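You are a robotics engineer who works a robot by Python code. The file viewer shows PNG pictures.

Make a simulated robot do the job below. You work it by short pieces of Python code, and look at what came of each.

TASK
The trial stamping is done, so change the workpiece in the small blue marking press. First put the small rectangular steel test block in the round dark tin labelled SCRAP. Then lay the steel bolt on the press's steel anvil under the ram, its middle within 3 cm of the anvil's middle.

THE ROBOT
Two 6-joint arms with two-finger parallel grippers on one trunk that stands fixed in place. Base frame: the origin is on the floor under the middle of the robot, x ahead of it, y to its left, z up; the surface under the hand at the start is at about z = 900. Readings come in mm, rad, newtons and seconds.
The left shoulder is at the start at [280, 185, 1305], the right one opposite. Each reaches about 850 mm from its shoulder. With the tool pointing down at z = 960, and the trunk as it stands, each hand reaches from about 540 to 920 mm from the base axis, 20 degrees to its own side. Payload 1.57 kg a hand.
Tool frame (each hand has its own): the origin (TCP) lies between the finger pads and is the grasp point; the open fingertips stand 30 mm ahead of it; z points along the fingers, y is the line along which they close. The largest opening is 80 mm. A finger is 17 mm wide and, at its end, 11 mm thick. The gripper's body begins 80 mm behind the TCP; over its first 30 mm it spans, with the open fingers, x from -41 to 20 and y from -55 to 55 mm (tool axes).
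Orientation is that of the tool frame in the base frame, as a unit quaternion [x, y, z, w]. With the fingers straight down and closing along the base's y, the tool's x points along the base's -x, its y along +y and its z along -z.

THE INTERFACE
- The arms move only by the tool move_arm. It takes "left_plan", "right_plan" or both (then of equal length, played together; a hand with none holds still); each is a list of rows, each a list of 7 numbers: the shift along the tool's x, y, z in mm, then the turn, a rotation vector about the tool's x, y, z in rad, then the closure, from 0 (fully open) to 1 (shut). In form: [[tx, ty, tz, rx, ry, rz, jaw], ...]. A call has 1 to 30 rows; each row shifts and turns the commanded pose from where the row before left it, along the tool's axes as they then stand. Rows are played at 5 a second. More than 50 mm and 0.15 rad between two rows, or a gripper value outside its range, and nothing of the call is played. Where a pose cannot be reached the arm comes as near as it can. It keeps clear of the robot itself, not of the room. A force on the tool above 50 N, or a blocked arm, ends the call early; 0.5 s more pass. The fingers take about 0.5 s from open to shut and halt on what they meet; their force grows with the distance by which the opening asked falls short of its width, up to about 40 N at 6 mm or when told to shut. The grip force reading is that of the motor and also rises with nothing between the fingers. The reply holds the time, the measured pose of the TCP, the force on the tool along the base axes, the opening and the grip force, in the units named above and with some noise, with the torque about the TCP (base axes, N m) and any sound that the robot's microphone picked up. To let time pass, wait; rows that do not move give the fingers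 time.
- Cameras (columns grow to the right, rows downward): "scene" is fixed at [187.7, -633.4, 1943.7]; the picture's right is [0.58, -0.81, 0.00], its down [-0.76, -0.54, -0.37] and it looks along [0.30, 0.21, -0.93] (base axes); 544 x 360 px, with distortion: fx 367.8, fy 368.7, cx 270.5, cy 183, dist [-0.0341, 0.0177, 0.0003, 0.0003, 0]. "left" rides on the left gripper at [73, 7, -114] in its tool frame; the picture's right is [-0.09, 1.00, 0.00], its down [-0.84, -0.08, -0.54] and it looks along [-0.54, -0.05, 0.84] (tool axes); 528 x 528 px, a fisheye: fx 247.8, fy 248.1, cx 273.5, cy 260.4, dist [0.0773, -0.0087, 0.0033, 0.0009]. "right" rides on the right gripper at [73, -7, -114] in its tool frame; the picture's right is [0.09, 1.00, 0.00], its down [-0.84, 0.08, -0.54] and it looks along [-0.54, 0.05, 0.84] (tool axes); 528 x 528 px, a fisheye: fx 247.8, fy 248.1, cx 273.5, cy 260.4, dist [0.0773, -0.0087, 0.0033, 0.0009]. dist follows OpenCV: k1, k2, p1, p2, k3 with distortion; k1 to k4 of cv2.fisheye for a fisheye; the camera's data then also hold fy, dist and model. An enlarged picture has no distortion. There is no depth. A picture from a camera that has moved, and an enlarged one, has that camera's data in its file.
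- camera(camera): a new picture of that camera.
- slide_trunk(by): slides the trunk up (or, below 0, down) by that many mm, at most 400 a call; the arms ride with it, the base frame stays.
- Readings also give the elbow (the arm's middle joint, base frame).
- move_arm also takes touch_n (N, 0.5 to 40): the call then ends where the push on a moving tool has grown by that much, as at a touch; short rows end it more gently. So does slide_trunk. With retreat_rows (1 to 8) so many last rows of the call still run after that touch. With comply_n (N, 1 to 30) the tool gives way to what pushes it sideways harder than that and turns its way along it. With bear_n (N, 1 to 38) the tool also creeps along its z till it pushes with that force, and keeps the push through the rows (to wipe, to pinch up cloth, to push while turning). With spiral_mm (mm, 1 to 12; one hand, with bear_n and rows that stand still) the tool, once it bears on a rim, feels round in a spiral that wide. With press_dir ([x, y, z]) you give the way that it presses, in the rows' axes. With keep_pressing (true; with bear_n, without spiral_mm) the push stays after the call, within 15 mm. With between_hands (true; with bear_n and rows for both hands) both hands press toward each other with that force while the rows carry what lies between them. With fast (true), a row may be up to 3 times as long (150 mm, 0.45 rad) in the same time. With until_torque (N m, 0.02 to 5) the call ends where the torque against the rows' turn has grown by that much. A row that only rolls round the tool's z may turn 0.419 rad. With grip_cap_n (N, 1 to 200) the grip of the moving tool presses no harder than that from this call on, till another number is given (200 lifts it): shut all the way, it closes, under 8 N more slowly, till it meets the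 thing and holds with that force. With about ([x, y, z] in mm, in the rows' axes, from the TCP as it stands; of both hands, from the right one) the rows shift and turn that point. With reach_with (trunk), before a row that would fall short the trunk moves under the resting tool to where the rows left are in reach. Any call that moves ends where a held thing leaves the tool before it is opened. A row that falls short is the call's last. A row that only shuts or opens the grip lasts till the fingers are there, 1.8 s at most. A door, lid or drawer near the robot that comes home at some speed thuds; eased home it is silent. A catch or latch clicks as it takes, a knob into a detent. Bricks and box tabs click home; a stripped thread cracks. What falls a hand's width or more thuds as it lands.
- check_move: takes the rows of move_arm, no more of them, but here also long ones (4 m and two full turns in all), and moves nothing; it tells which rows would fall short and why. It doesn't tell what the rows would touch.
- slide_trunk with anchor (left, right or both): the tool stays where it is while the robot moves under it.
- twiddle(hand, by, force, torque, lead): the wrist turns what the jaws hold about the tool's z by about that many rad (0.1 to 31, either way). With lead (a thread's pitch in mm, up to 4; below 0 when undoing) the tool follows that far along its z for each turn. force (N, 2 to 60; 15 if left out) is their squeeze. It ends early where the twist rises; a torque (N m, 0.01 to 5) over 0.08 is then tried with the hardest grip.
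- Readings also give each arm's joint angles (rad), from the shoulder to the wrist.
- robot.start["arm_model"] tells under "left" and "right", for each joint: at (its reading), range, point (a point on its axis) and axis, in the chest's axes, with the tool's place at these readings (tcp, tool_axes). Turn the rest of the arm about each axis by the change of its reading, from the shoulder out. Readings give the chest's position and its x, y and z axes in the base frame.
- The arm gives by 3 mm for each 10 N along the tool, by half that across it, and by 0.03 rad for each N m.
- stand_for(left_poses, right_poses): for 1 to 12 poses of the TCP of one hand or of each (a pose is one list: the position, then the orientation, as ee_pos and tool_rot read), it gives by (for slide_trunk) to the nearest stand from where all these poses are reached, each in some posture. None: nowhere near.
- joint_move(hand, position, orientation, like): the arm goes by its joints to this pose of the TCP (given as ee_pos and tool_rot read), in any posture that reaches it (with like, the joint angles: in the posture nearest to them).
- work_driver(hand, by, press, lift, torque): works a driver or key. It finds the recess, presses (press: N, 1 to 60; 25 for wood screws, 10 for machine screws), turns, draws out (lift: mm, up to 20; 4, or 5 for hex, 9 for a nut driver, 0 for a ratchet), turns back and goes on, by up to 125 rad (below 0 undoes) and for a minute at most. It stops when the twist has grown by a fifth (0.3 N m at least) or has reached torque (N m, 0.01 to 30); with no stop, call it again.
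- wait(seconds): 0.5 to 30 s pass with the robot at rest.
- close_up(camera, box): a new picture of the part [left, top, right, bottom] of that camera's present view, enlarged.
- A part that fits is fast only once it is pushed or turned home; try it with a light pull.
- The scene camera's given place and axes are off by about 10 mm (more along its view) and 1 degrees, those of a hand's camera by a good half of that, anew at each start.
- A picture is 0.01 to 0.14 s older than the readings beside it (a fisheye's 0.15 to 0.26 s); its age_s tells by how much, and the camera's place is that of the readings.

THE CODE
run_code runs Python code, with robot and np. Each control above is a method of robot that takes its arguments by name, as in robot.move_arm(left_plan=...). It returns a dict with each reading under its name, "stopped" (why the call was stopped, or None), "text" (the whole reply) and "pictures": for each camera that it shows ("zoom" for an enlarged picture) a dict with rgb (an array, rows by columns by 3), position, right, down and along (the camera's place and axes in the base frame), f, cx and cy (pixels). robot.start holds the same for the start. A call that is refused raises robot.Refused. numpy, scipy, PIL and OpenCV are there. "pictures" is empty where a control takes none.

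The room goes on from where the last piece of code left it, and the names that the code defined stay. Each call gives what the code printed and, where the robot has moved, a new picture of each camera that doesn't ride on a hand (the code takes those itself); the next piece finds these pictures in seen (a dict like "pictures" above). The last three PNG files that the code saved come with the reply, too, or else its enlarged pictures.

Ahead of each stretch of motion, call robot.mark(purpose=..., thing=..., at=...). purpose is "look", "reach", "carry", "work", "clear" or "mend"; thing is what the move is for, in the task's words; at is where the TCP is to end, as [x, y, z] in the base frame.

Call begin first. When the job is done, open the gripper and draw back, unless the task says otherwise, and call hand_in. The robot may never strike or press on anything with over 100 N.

Request:
begin()

```text
The code runs in /workdir/runs/start0.
t: 0.0
left_ee_pos: [604.6, -78.4, 1217.7]
left_tool_rot: [0.0, 1.0, 0.0, 0.0]
left_force: [-0.2, 0.4, 0.1]
left_torque: [-0.01, -0.01, 0.02]
left_grip_width: 80.0
left_gripper_force: 0.1
left_joint angles: [-0.682, 0.412, 0.0, 1.81, 0.0, 0.922, 0.682]
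left_elbow: [405.4, 79.2, 1591.1]
right_ee_pos: [373.0, -426.6, 1215.8]
right_tool_rot: [-0.001, 1.0, 0.0, 0.0]
right_force: [0.1, 0.9, 0.3]
right_torque: [0.01, 0.0, 0.04]
right_grip_width: 80.1
right_gripper_force: 0.0
right_joint angles: [1.203, 0.007, 0.0, 2.402, 0.0, 0.735, -1.203]
right_elbow: [294.7, -221.2, 1630.6]
trunk travel left (down, up): [-900.0, 90.0]
chest position: [279.4, -0.4, 1304.4]
chest axes: [[1.0, 0.0002, -0.0001], [-0.0002, 1.0, 0.0001], [0.0001, -0.0001, 1.0]]
at 0 s; pictures: scene
```

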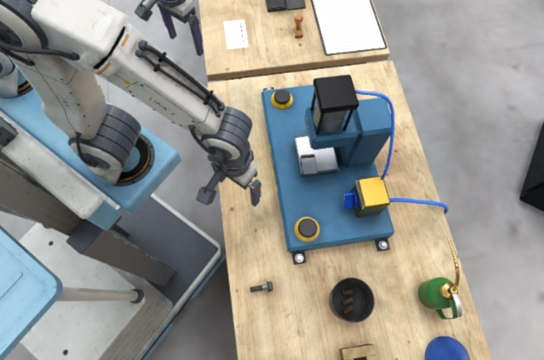

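```python
from PIL import Image
import numpy as np, json
print(robot.start.keys())
print(robot.start['arm_model'])
def save(p,name,scale=1):
    im=Image.fromarray(np.asarray(p['rgb']).astype(np.uint8))
    if scale!=1: im=im.resize((int(im.width*scale),int(im.height*scale)),Image.LANCZOS)
    im.save(name)
r=robot.close_up(camera='scene',box=[250,70,410,270]); z1=r['pictures']['zoom']; print({k:v for k,v in z1.items() if k!='rgb'}, z1['rgb'].shape); save(z1,'z1.png',2)
r=robot.camera(camera='left'); l0=r['pictures']['left']; save(l0,'l0.png',2); print({k:v for k,v in l0.items() if k!='rgb'})
r=robot.camera(camera='right'); r0=r['pictures']['right']; save(r0,'r0.png',2); print({k:v for k,v in r0.items() if k!='rgb'})
```

```text
dict_keys(['stopped', 'text', 't', 'left_ee_pos', 'left_tool_rot', 'left_force', 'left_torque', 'left_grip_width', 'left_gripper_force', 'left_joint angles', 'left_elbow', 'right_ee_pos', 'right_tool_rot', 'right_force', 'right_torque', 'right_grip_width', 'right_gripper_force', 'right_joint angles', 'right_elbow', 'trunk travel left (down, up)', 'chest position', 'chest axes', 'pictures', 'arm_model'])
{'left': {'at': [-0.6819, 0.41155, 0.0, 1.80921, -0.00017, 0.92066, 0.68207], 'range': [[-1.95477, 1.95477], [-0.31416, 2.70526], [0.0, 0.0], [0.03491, 2.56563], [-2.86234, 2.86234], [-2.00713, 2.00713], [-3.00197, 3.00197]], 'point': [[-0.1, 185.1, -99.9], [-0.1, 185.1, 0.1], [30.5, 160.2, 90.5], [127.2, 81.7, 287.1], [201.5, 21.4, 258.9], [324.0, -78.0, 139.0], [324.0, -78.0, 69.0]], 'axis': [[-0.0001, 0.0001, 1.0], [0.6303, 0.7764, 0.0], [0.0, 0.0, 0.0], [0.6303, 0.7764, 0.0], [-0.6181, 0.5018, 0.6051], [0.6304, 0.7763, 0.0001], [-0.0002, 0.0, 1.0]], 'slides': [False, False, False, False, False, False, False], 'tcp': [324.0, -78.0, -86.0], 'tool_axes':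 [[-1.0, -0.0001, -0.0002], [-0.0001, 1.0, 0.0], [0.0002, 0.0, -1.0]]}, 'right': {'at': [1.20288, 0.00611, 0.0, 2.40087, -0.00052, 0.73461, -1.20271], 'range': [[-1.95477, 1.95477], [-0.31416, 2.70526], [0.0, 0.0], [0.03491, 2.56563], [-2.86234, 2.86234], [-2.00713, 2.00713], [-3.00197, 3.00197]], 'point': [[-0.1, -184.9, -99.9], [-0.1, -184.9, 0.1], [0.1, -185.5, 98.7], [13.4, -219.9, 328.5], [45.3, -302.8, 283.1], [93.1, -426.7, 136.1], [93.1, -426.7, 66.1]], 'axis': [[0.0001, -0.0001, -1.0], [0.9331, 0.3596, 0.0], [0.0, 0.0, 0.0], [0.9331, 0.3596, 0.0], [0.2411, -0.6255, -0.7421], [0.933, 0.3599, -0.0003], [-0.0003, -0.0001, -1.0]], 'slides': [False, False, False, False, False, False, False], 'tcp': [93.0, -426.8, -88.9], 'tool_axes': [[-1.0, 0.0, 0.0003], [0.0, 1.0, -0.0001], [-0.0003, -0.0001, -1.0]]}}
{'position': array([ 187.7, -633.4, 1943.7]), 'right': array([ 0.5825, -0.8128,  0.    ]), 'down': array([-0.7556, -0.5415, -0.3687]), 'along': array([ 0.2997,  0.2148, -0.9295]), 'f': 656.2, 'cx': 164.9, 'cy': 202.5, 'age_s': 0.049} (358, 544, 3)
{'position': array([ 531.8,  -70.8, 1331.7]), 'right': array([ 9.270e-02,  9.957e-01, -7.000e-04]), 'down': array([ 0.8371, -0.0775,  0.5414]), 'along': array([ 0.539 , -0.0508, -0.8408]), 'f': 247.8, 'cx': 273.5, 'cy': 260.4, 'fy': 248.1, 'dist': array([ 0.0773, -0.0087,  0.0033,  0.0009]), 'model': 'fisheye', 'age_s': 0.229}
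{'position': array([ 300. , -435.1, 1329.6]), 'right': array([-9.380e-02,  9.956e-01,  1.000e-04]), 'down': array([0.8365, 0.0788, 0.5424]), 'along': array([ 0.54  ,  0.0509, -0.8402]), 'f': 247.8, 'cx': 273.5, 'cy': 260.4, 'fy': 248.1, 'dist': array([ 0.0773, -0.0087,  0.0033,  0.0009]), 'model': 'fisheye', 'age_s': 0.195}
at 0 s; pictures: z1.png, l0.png, r0.png
```

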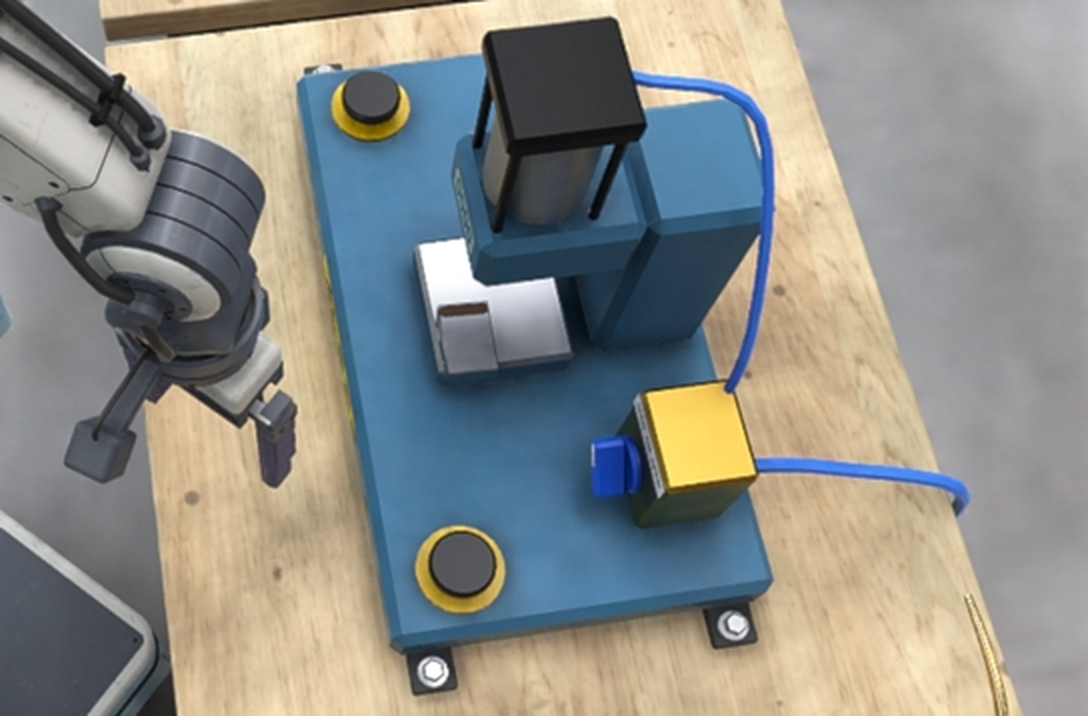

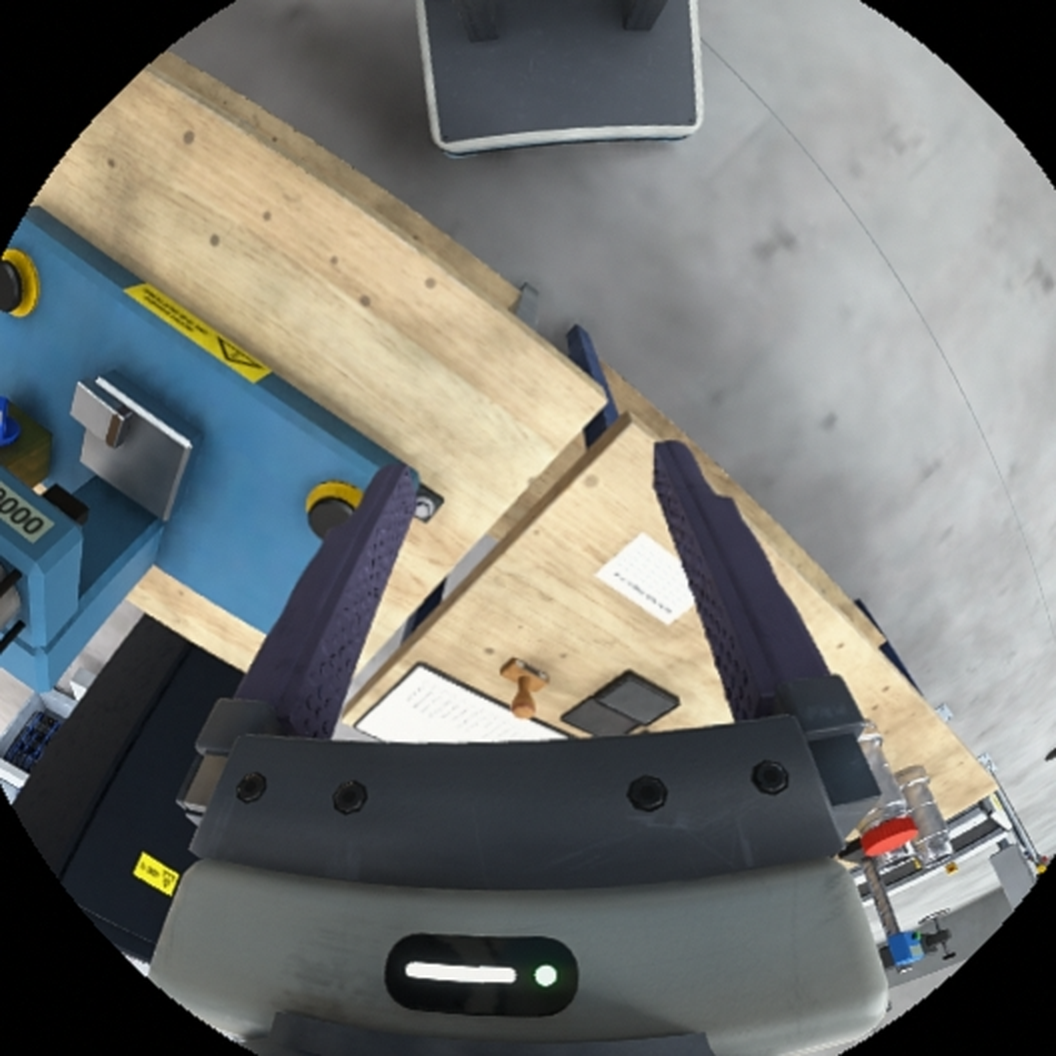

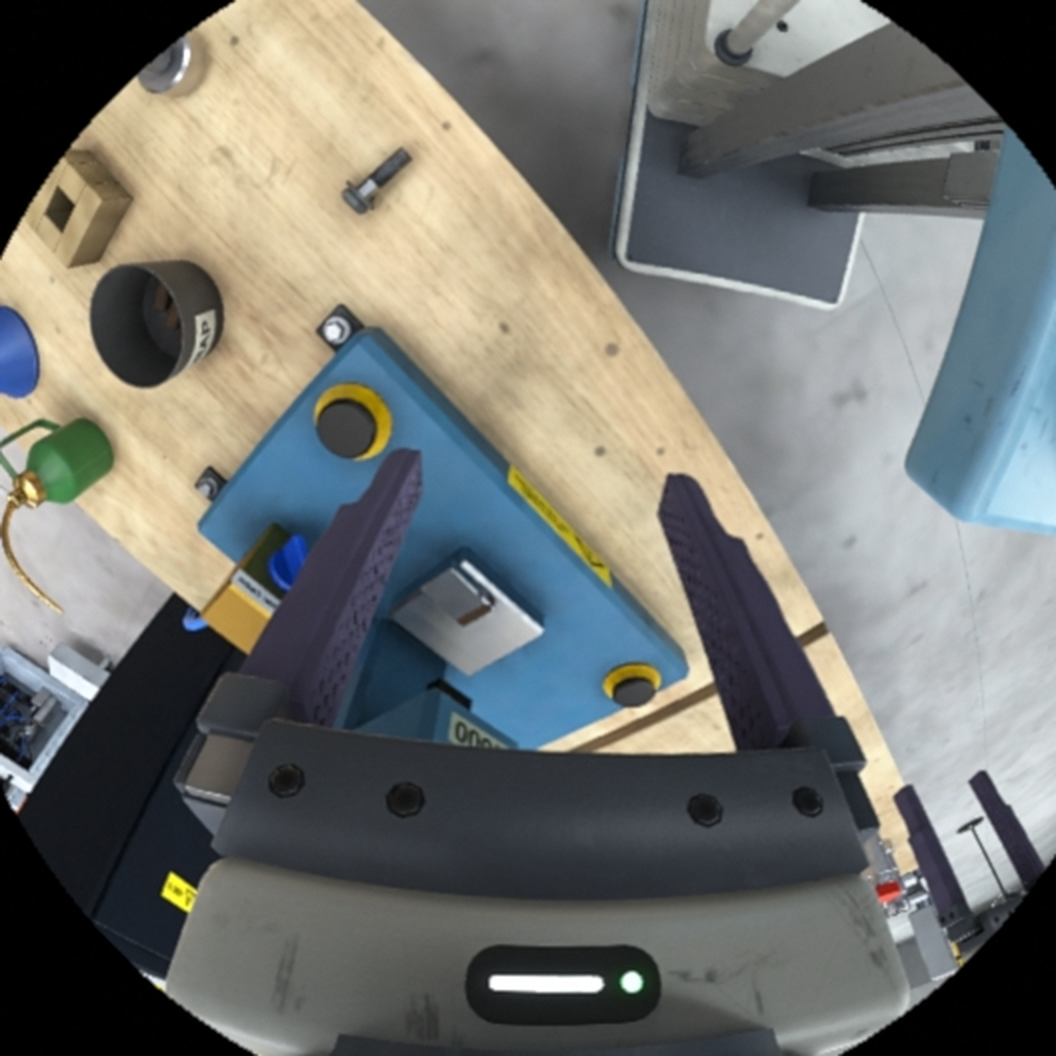

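```python
def cu(cam,box,name,scale=2):
    r=robot.close_up(camera=cam,box=box); z=r['pictures']['zoom']; save(z,name,scale); return z
za=cu('left',[50,120,150,220],'za.png')
zb=cu('right',[90,240,180,330],'zb.png')
zc=cu('left',[0,160,130,290],'zc.png')
print({k:v for k,v in za.items() if k!='rgb'}, za['rgb'].shape)
```

```text
{'position': array([ 531.8,  -70.8, 1331.7]), 'right': array([ 9.270e-02,  9.957e-01, -7.000e-04]), 'down': array([ 0.8371, -0.0775,  0.5414]), 'along': array([ 0.539 , -0.0508, -0.8408]), 'f': 691.8, 'cx': 899.4, 'cy': 606.7, 'age_s': 0.229} (528, 528, 3)
at 0 s; pictures: za.png, zb.png, zc.png
```

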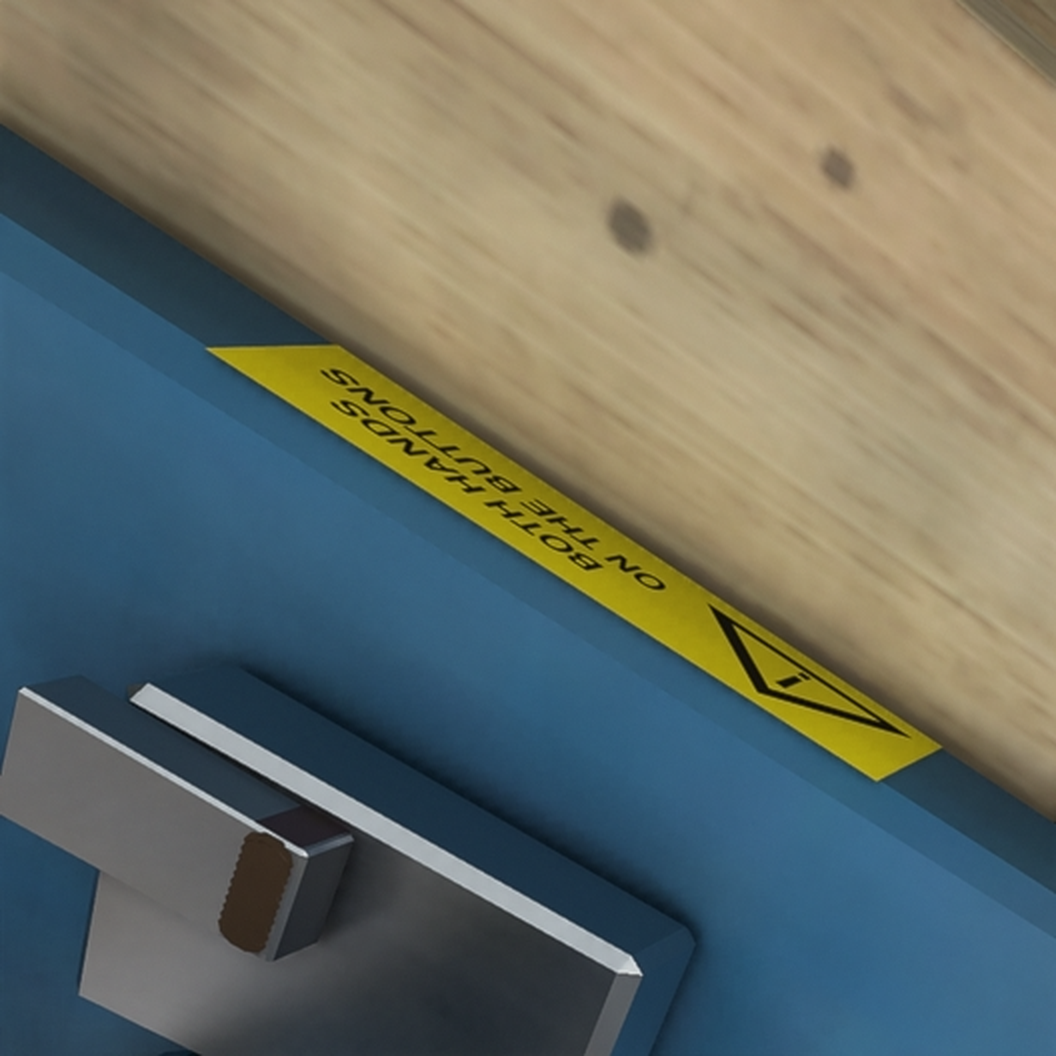

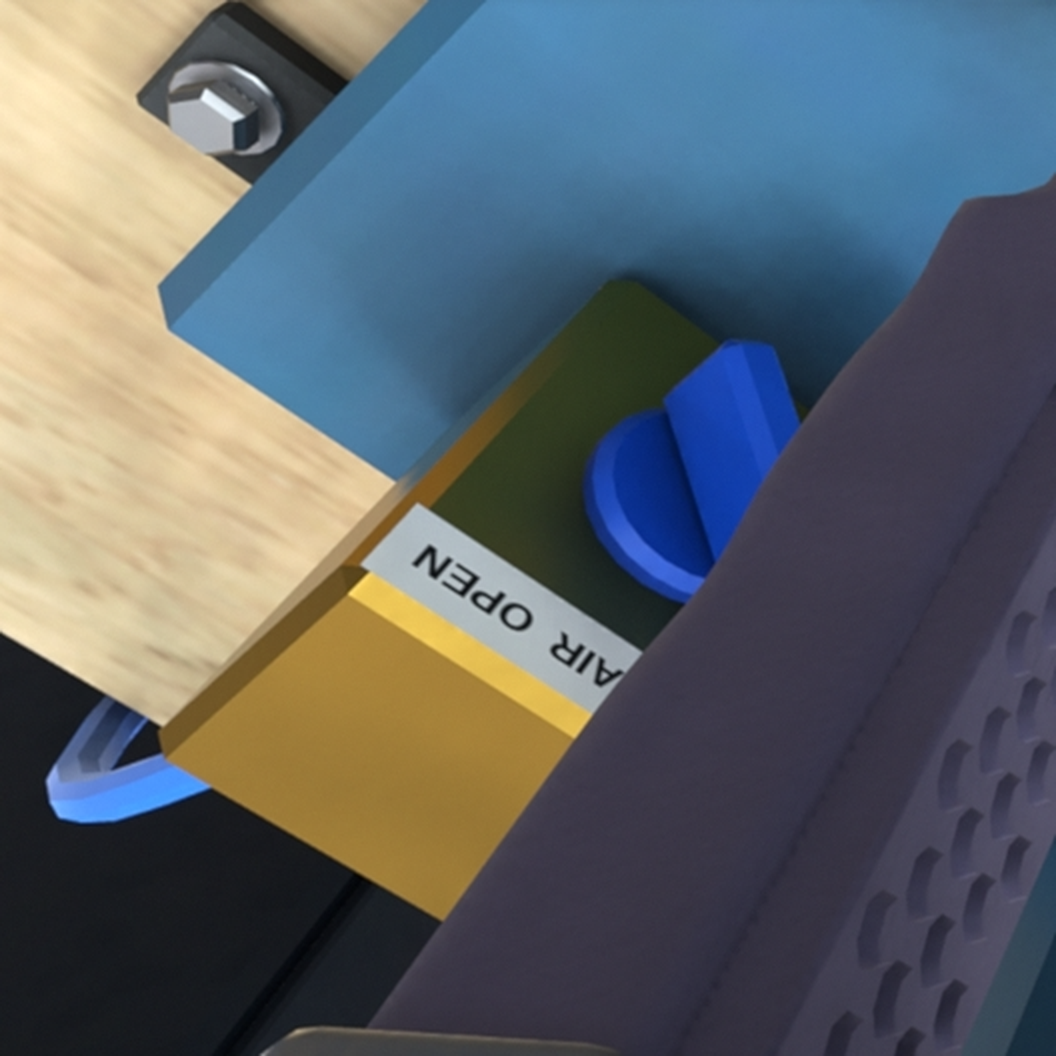

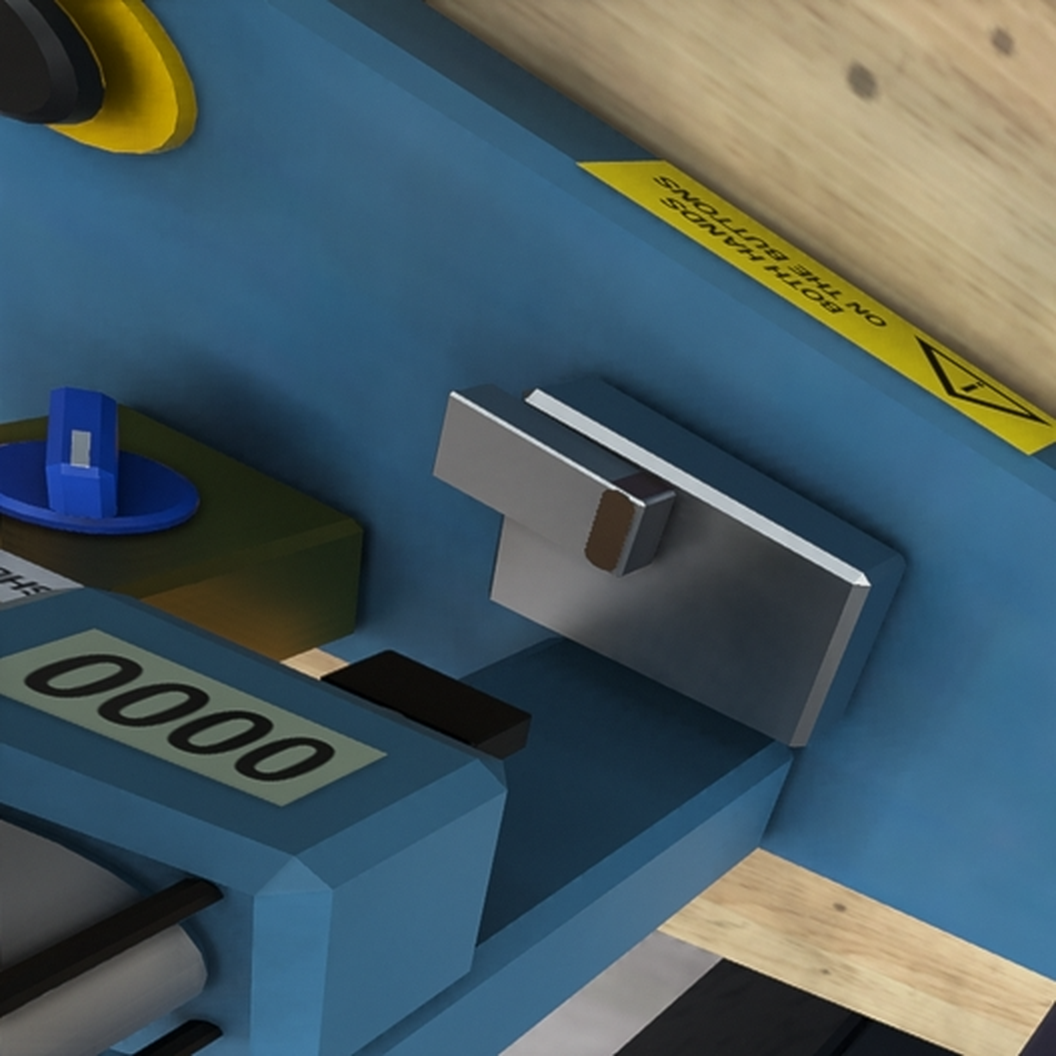

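```python
import cv2
from scipy.spatial.transform import Rotation as Rot
def ray(p,u,v):
    f=p['f']; fy=p.get('fy',f)
    if 'dist' in p and p.get('dist') is not None:
        K=np.array([[f,0,p['cx']],[0,fy,p['cy']],[0,0,1.]])
        pt=np.array([[[u,v]]],float)
        if p.get('model')=='fisheye': xy=cv2.fisheye.undistortPoints(pt,K,np.array(p['dist'],float))[0,0]
        else: xy=cv2.undistortPoints(pt,K,np.array(p['dist'],float))[0,0]
    else: xy=((u-p['cx'])/f,(v-p['cy'])/fy)
    d=xy[0]*np.array(p['right'])+xy[1]*np.array(p['down'])+np.array(p['along'])
    return np.array(p['position'],float), d/np.linalg.norm(d)
def ray2(p,u,v,s=2): return ray(p,(u+.5)/s-.5,(v+.5)/s-.5)
def onz(r,z): o,d=r; return o+d*(z-o[2])/d[2]
def tri(*rs):
    A=np.zeros((3,3));b=np.zeros(3)
    for o,d in rs:
        M=np.eye(3)-np.outer(d,d);A+=M;b+=M@o
    x=np.linalg.solve(A,b)
    return x,[round(float(np.linalg.norm(np.cross(x-o,d))),1) for o,d in rs]
def proj(p,X):
    X=np.atleast_2d(X)-np.array(p['position'])
    c=np.stack([X@np.array(p['right']),X@np.array(p['down']),X@np.array(p['along'])],1)
    f=p['f']; fy=p.get('fy',f)
    K=np.array([[f,0,p['cx']],[0,fy,p['cy']],[0,0,1.]])
    if 'dist' in p and p.get('dist') is not None:
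        if p.get('model')=='fisheye': return cv2.fisheye.projectPoints(c[None],np.zeros(3),np.zeros(3),K,np.array(p['dist'],float))[0][0]
        return cv2.projectPoints(c,np.zeros(3),np.zeros(3),K,np.array(p['dist'],float))[0][:,0]
    return np.stack([f*c[:,0]/c[:,2]+p['cx'],fy*c[:,1]/c[:,2]+p['cy']],1)
np.set_printoptions(precision=1,suppress=True)
sA=cu('scene',[280,125,370,185],'sA.png')
rA=cu('right',[180,260,290,380],'rA.png')
lA=cu('left',[10,175,115,280],'lA.png')
```

```text
at 0 s; pictures: sA.png, rA.png, lA.png
```

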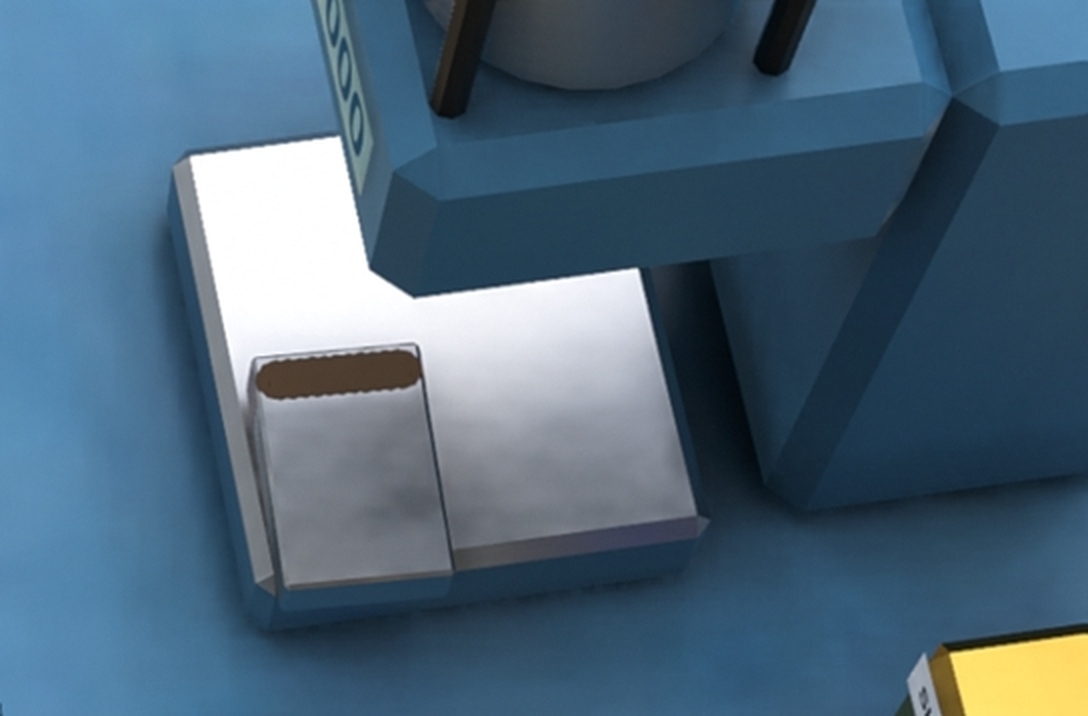

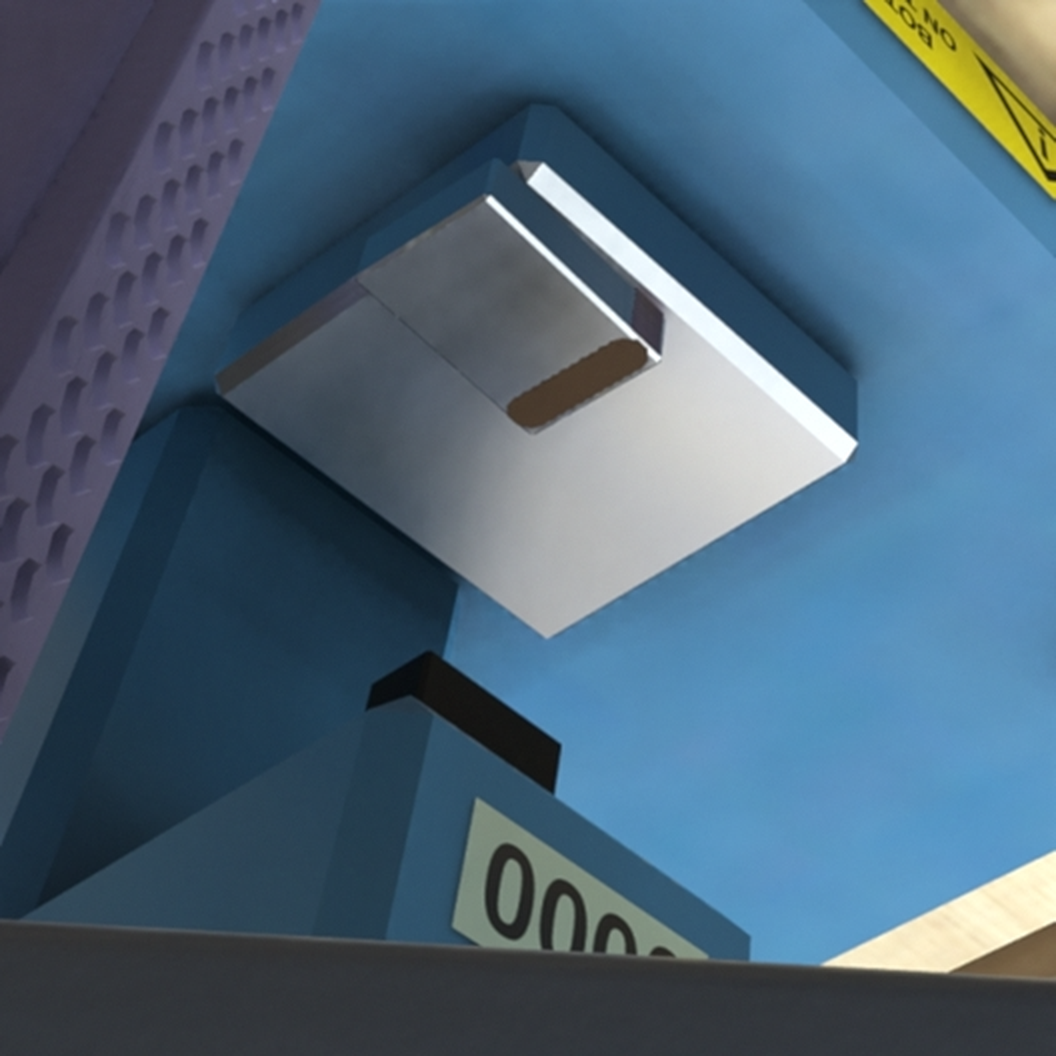

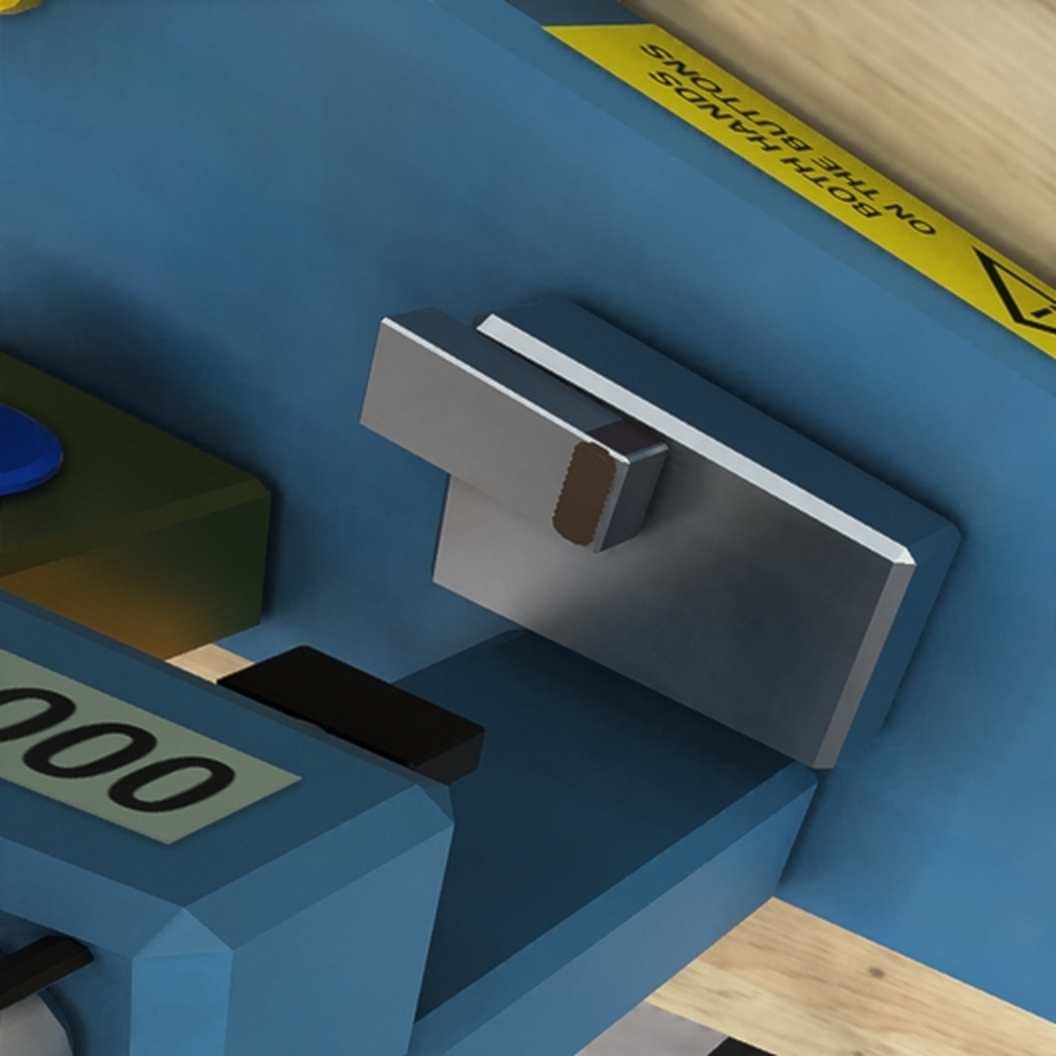

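```python
P={
'bFR':[(sA,287,587),(rA,488,198),(lA,385,321)],
'bFL':[(sA,257,359),(rA,657,360),(lA,625,462)],
'bBL':[(sA,416,345),(rA,533,432),(lA,594,551)],
'bBR':[(sA,452,570),(rA,358,280),(lA,361,421)],
'aFL':[(sA,189,157),(rA,846,461),(lA,896,562)],
'aFR':[(sA,274,573),(rA,527,182),(lA,477,328)],
'aBR':[(sA,697,516),(rA,222,395),(lA,434,580)],
'aBL':[(rA,548,638),(lA,816,767)],
'ramFR':[(rA,430,651),(lA,303,646)],
'ramFL':[(rA,561,744),(lA,484,730)],
'blockFLbot':[(rA,664,316),(lA,667,447)],
'cntBotL':[(lA,302,778),(zc,386,756)],
}
X={}
for k,v in P.items():
    rs=[ray2(*a) for a in v]
    try:
        x,e=tri(*rs); X[k]=x
        print(k,x,e, tri(*rs[-2:]) if len(rs)>2 else '')
    except Exception as ex: print(k,ex)
sB=cu('scene',[235,255,395,360],'sB.png')
rB=cu('right',[160,60,220,120],'rB.png')
rC=cu('right',[30,115,125,210],'rC.png')
```

```text
bFR [ 564.5 -482.2 1004.8] [6.5, 8.3, 2.9] (array([ 567.1, -490.2,  997.6]), [3.0, 3.0])
bFL [ 607.6 -444.7 1004.7] [7.6, 9.0, 3.2] (array([ 610.2, -452.5,  997.3]), [3.4, 3.4])
bBL [ 632.4 -472.6 1004.5] [7.2, 8.4, 3.6] (array([ 635.1, -480.4,  997.5]), [3.5, 3.5])
bBR [ 589.4 -510.5 1004.9] [6.2, 8.0, 3.5] (array([ 592. , -518.5,  997.9]), [3.4, 3.4])
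aFL [ 649.3 -398.4  990.6] [8.4, 9.5, 3.8] (array([ 652.3, -405.8,  982.7]), [3.9, 3.9])
aFR [ 570.5 -475.7  991.1] [6.9, 8.7, 3.2] (array([ 573. , -483.8,  983.3]), [3.4, 3.4])
aBR [ 640.8 -547.7  990.2] [6.0, 7.9, 4.0] (array([ 644.1, -556.2,  983. ]), [3.8, 3.8])
aBL [ 723.9 -478.   982.4] [4.5, 4.5] 
ramFR [ 632.2 -492.1 1063.1] [3.0, 3.0] 
ramFL [ 660.1 -465.4 1062.6] [3.1, 3.1] 
blockFLbot [ 610.  -452.3  983.2] [3.0, 3.0] 
cntBotL [ 531.8  -70.8 1331.7] [0.0, 0.0]
at 0 s; pictures: sB.png, rB.png, rC.png
```

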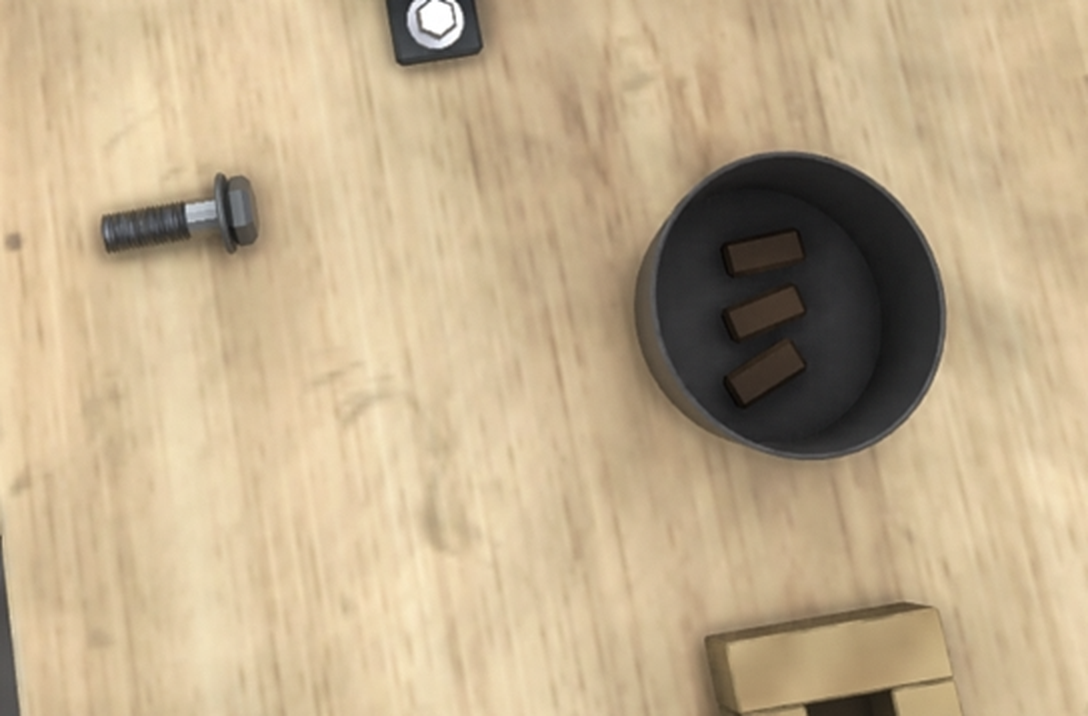

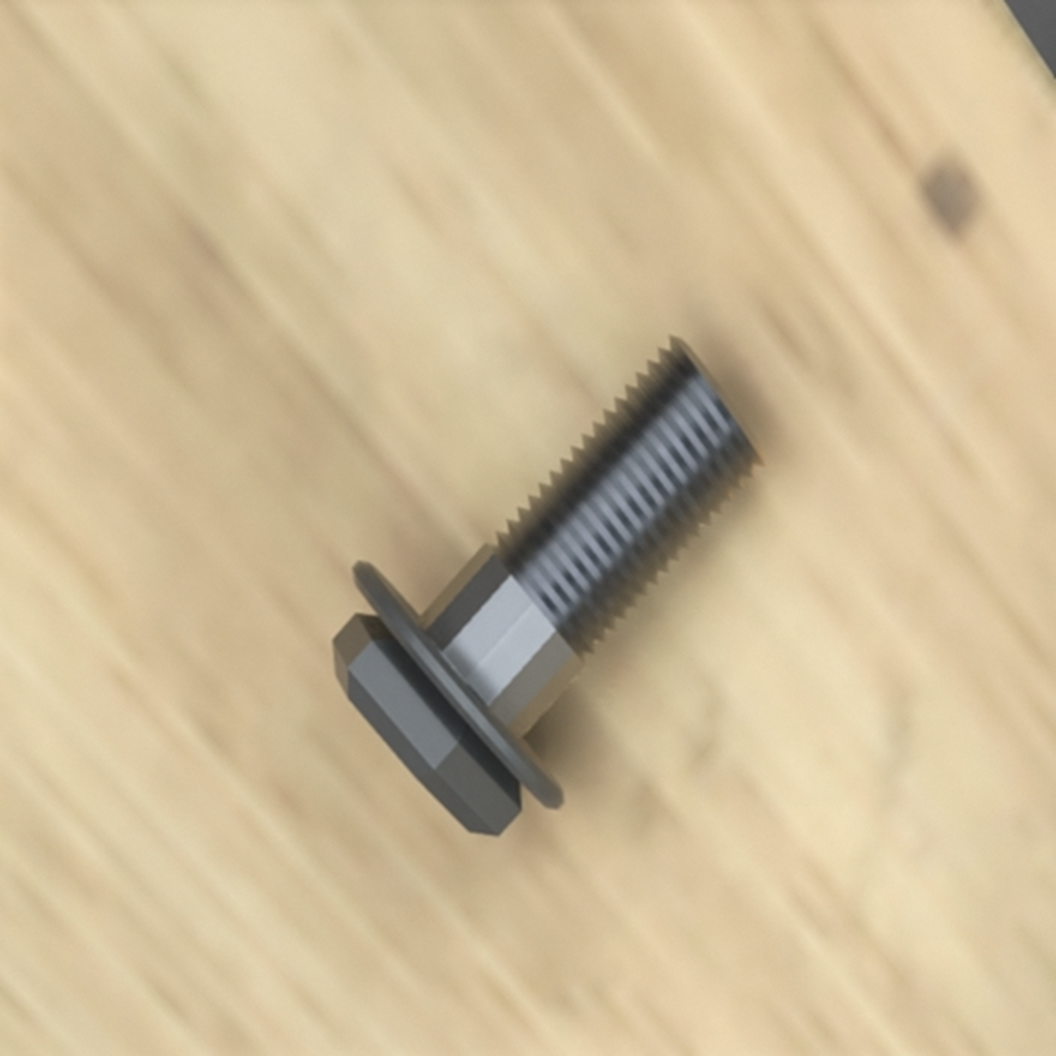

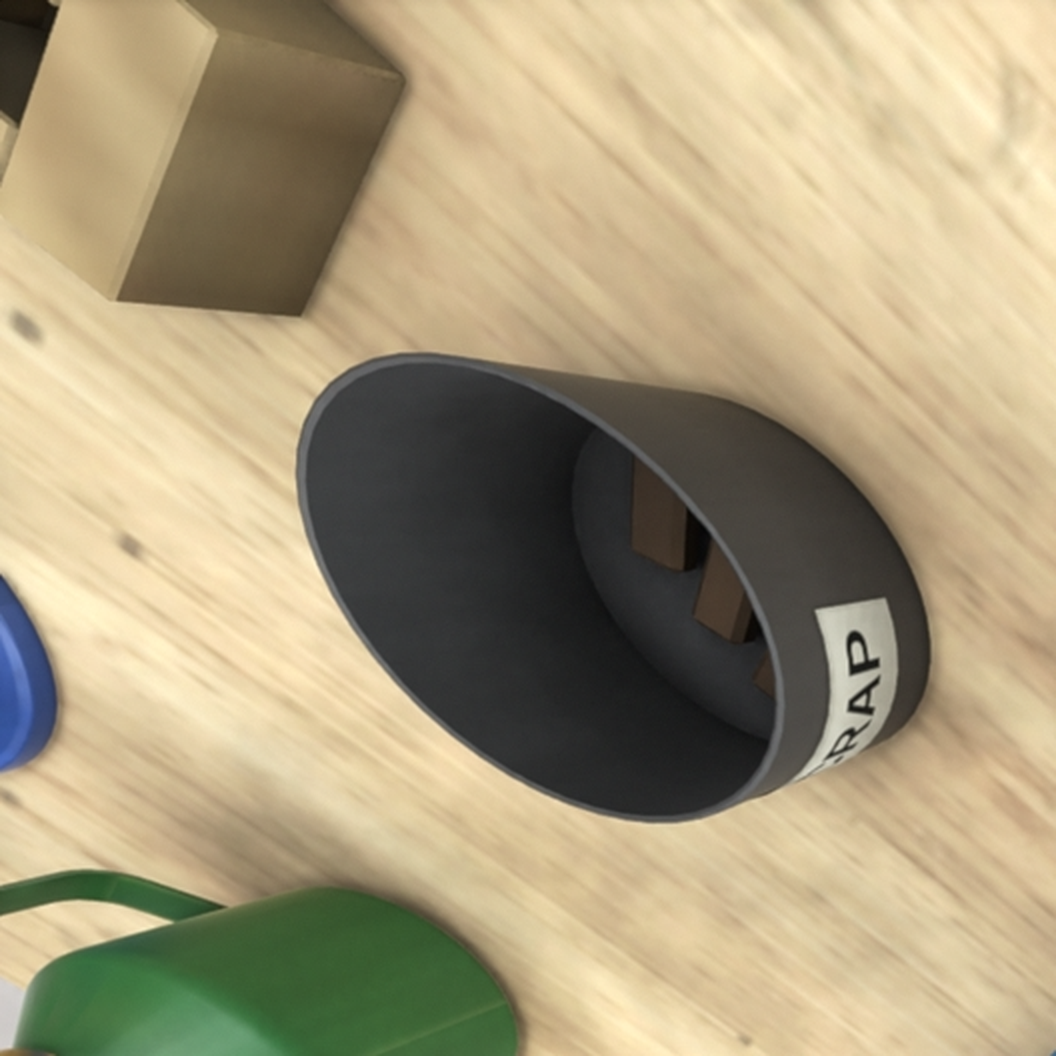

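```python
sD=cu('scene',[280,70,410,170],'sD.png')
lD=cu('left',[0,225,90,345],'lD.png')
sG=cu('scene',[180,100,290,215],'sG.png')
```

```text
at 0 s; pictures: sD.png, lD.png, sG.png
```

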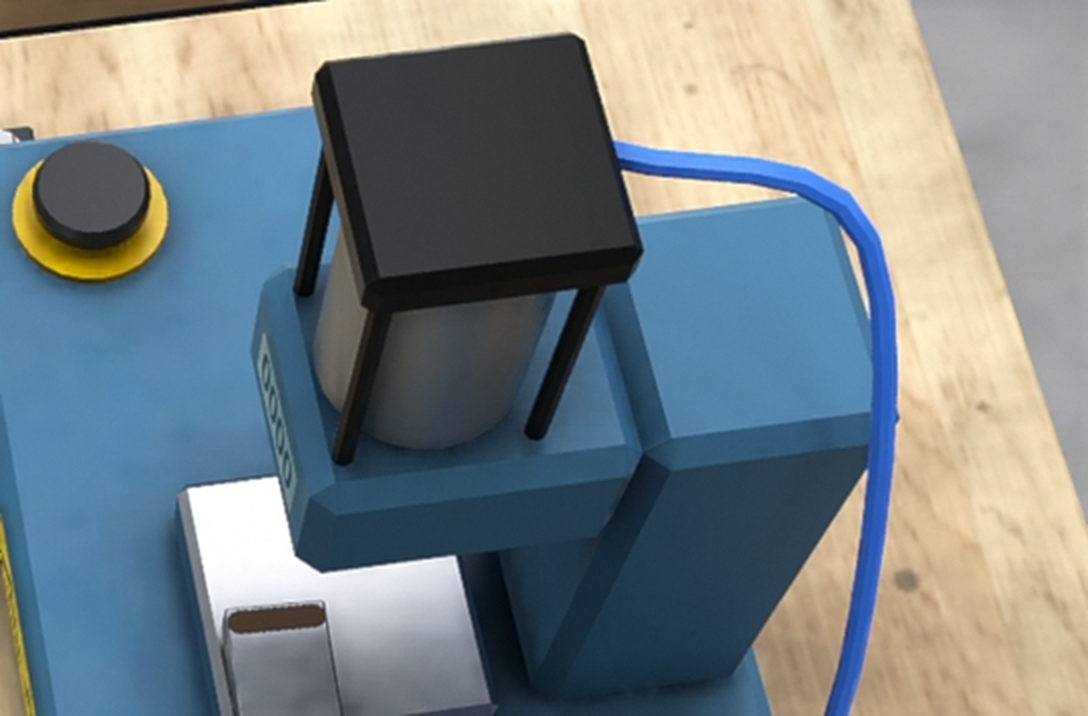

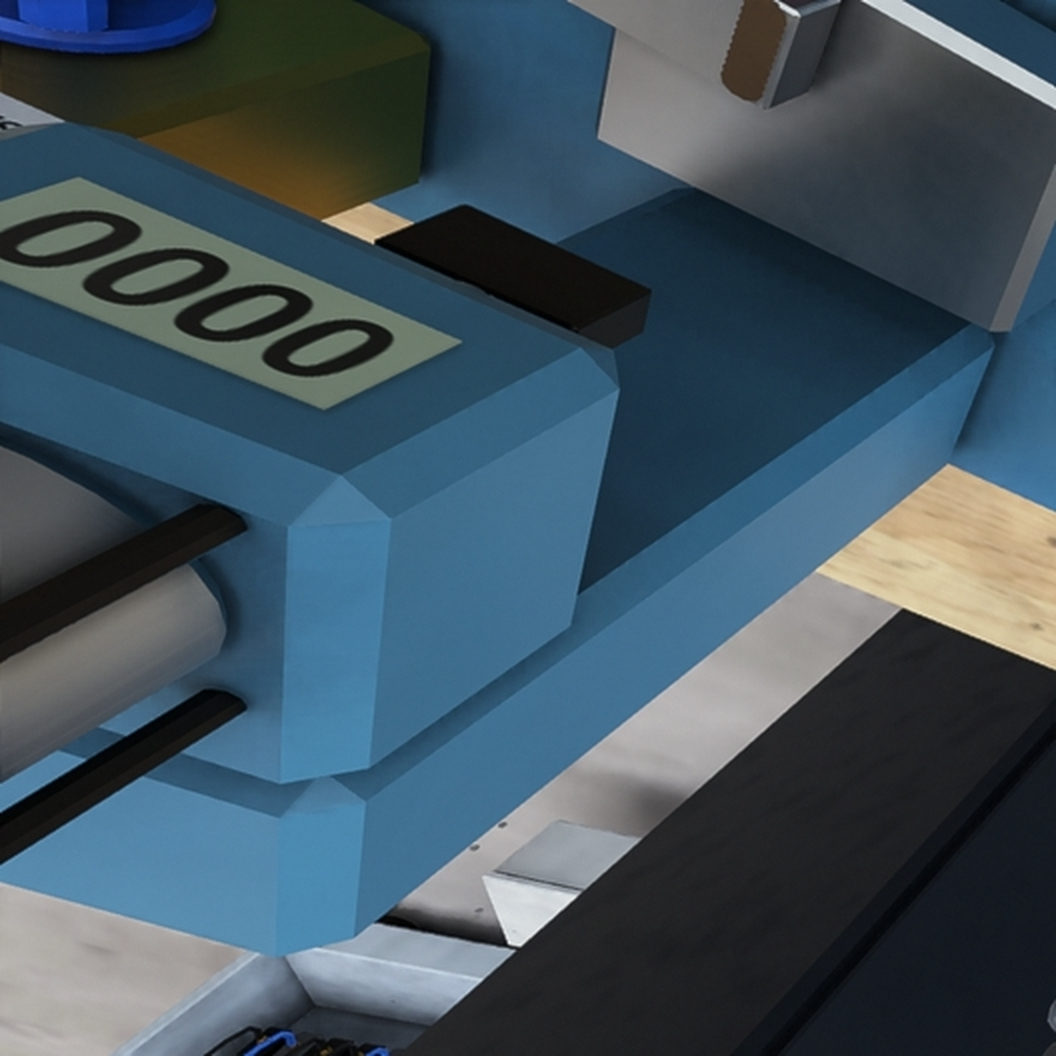

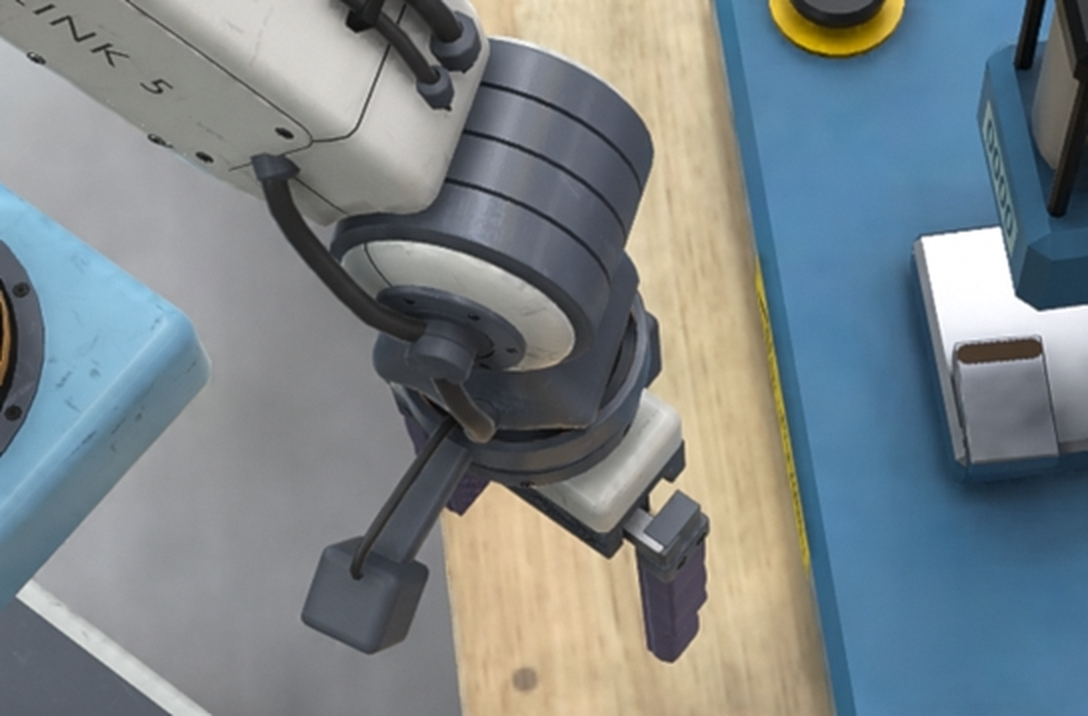

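```python
rE=cu('right',[140,140,350,310],'rE.png')
sE=cu('scene',[215,165,335,275],'sE.png')
lE=cu('left',[40,55,150,165],'lE.png')
```

```text
at 0 s; pictures: rE.png, sE.png, lE.png
```

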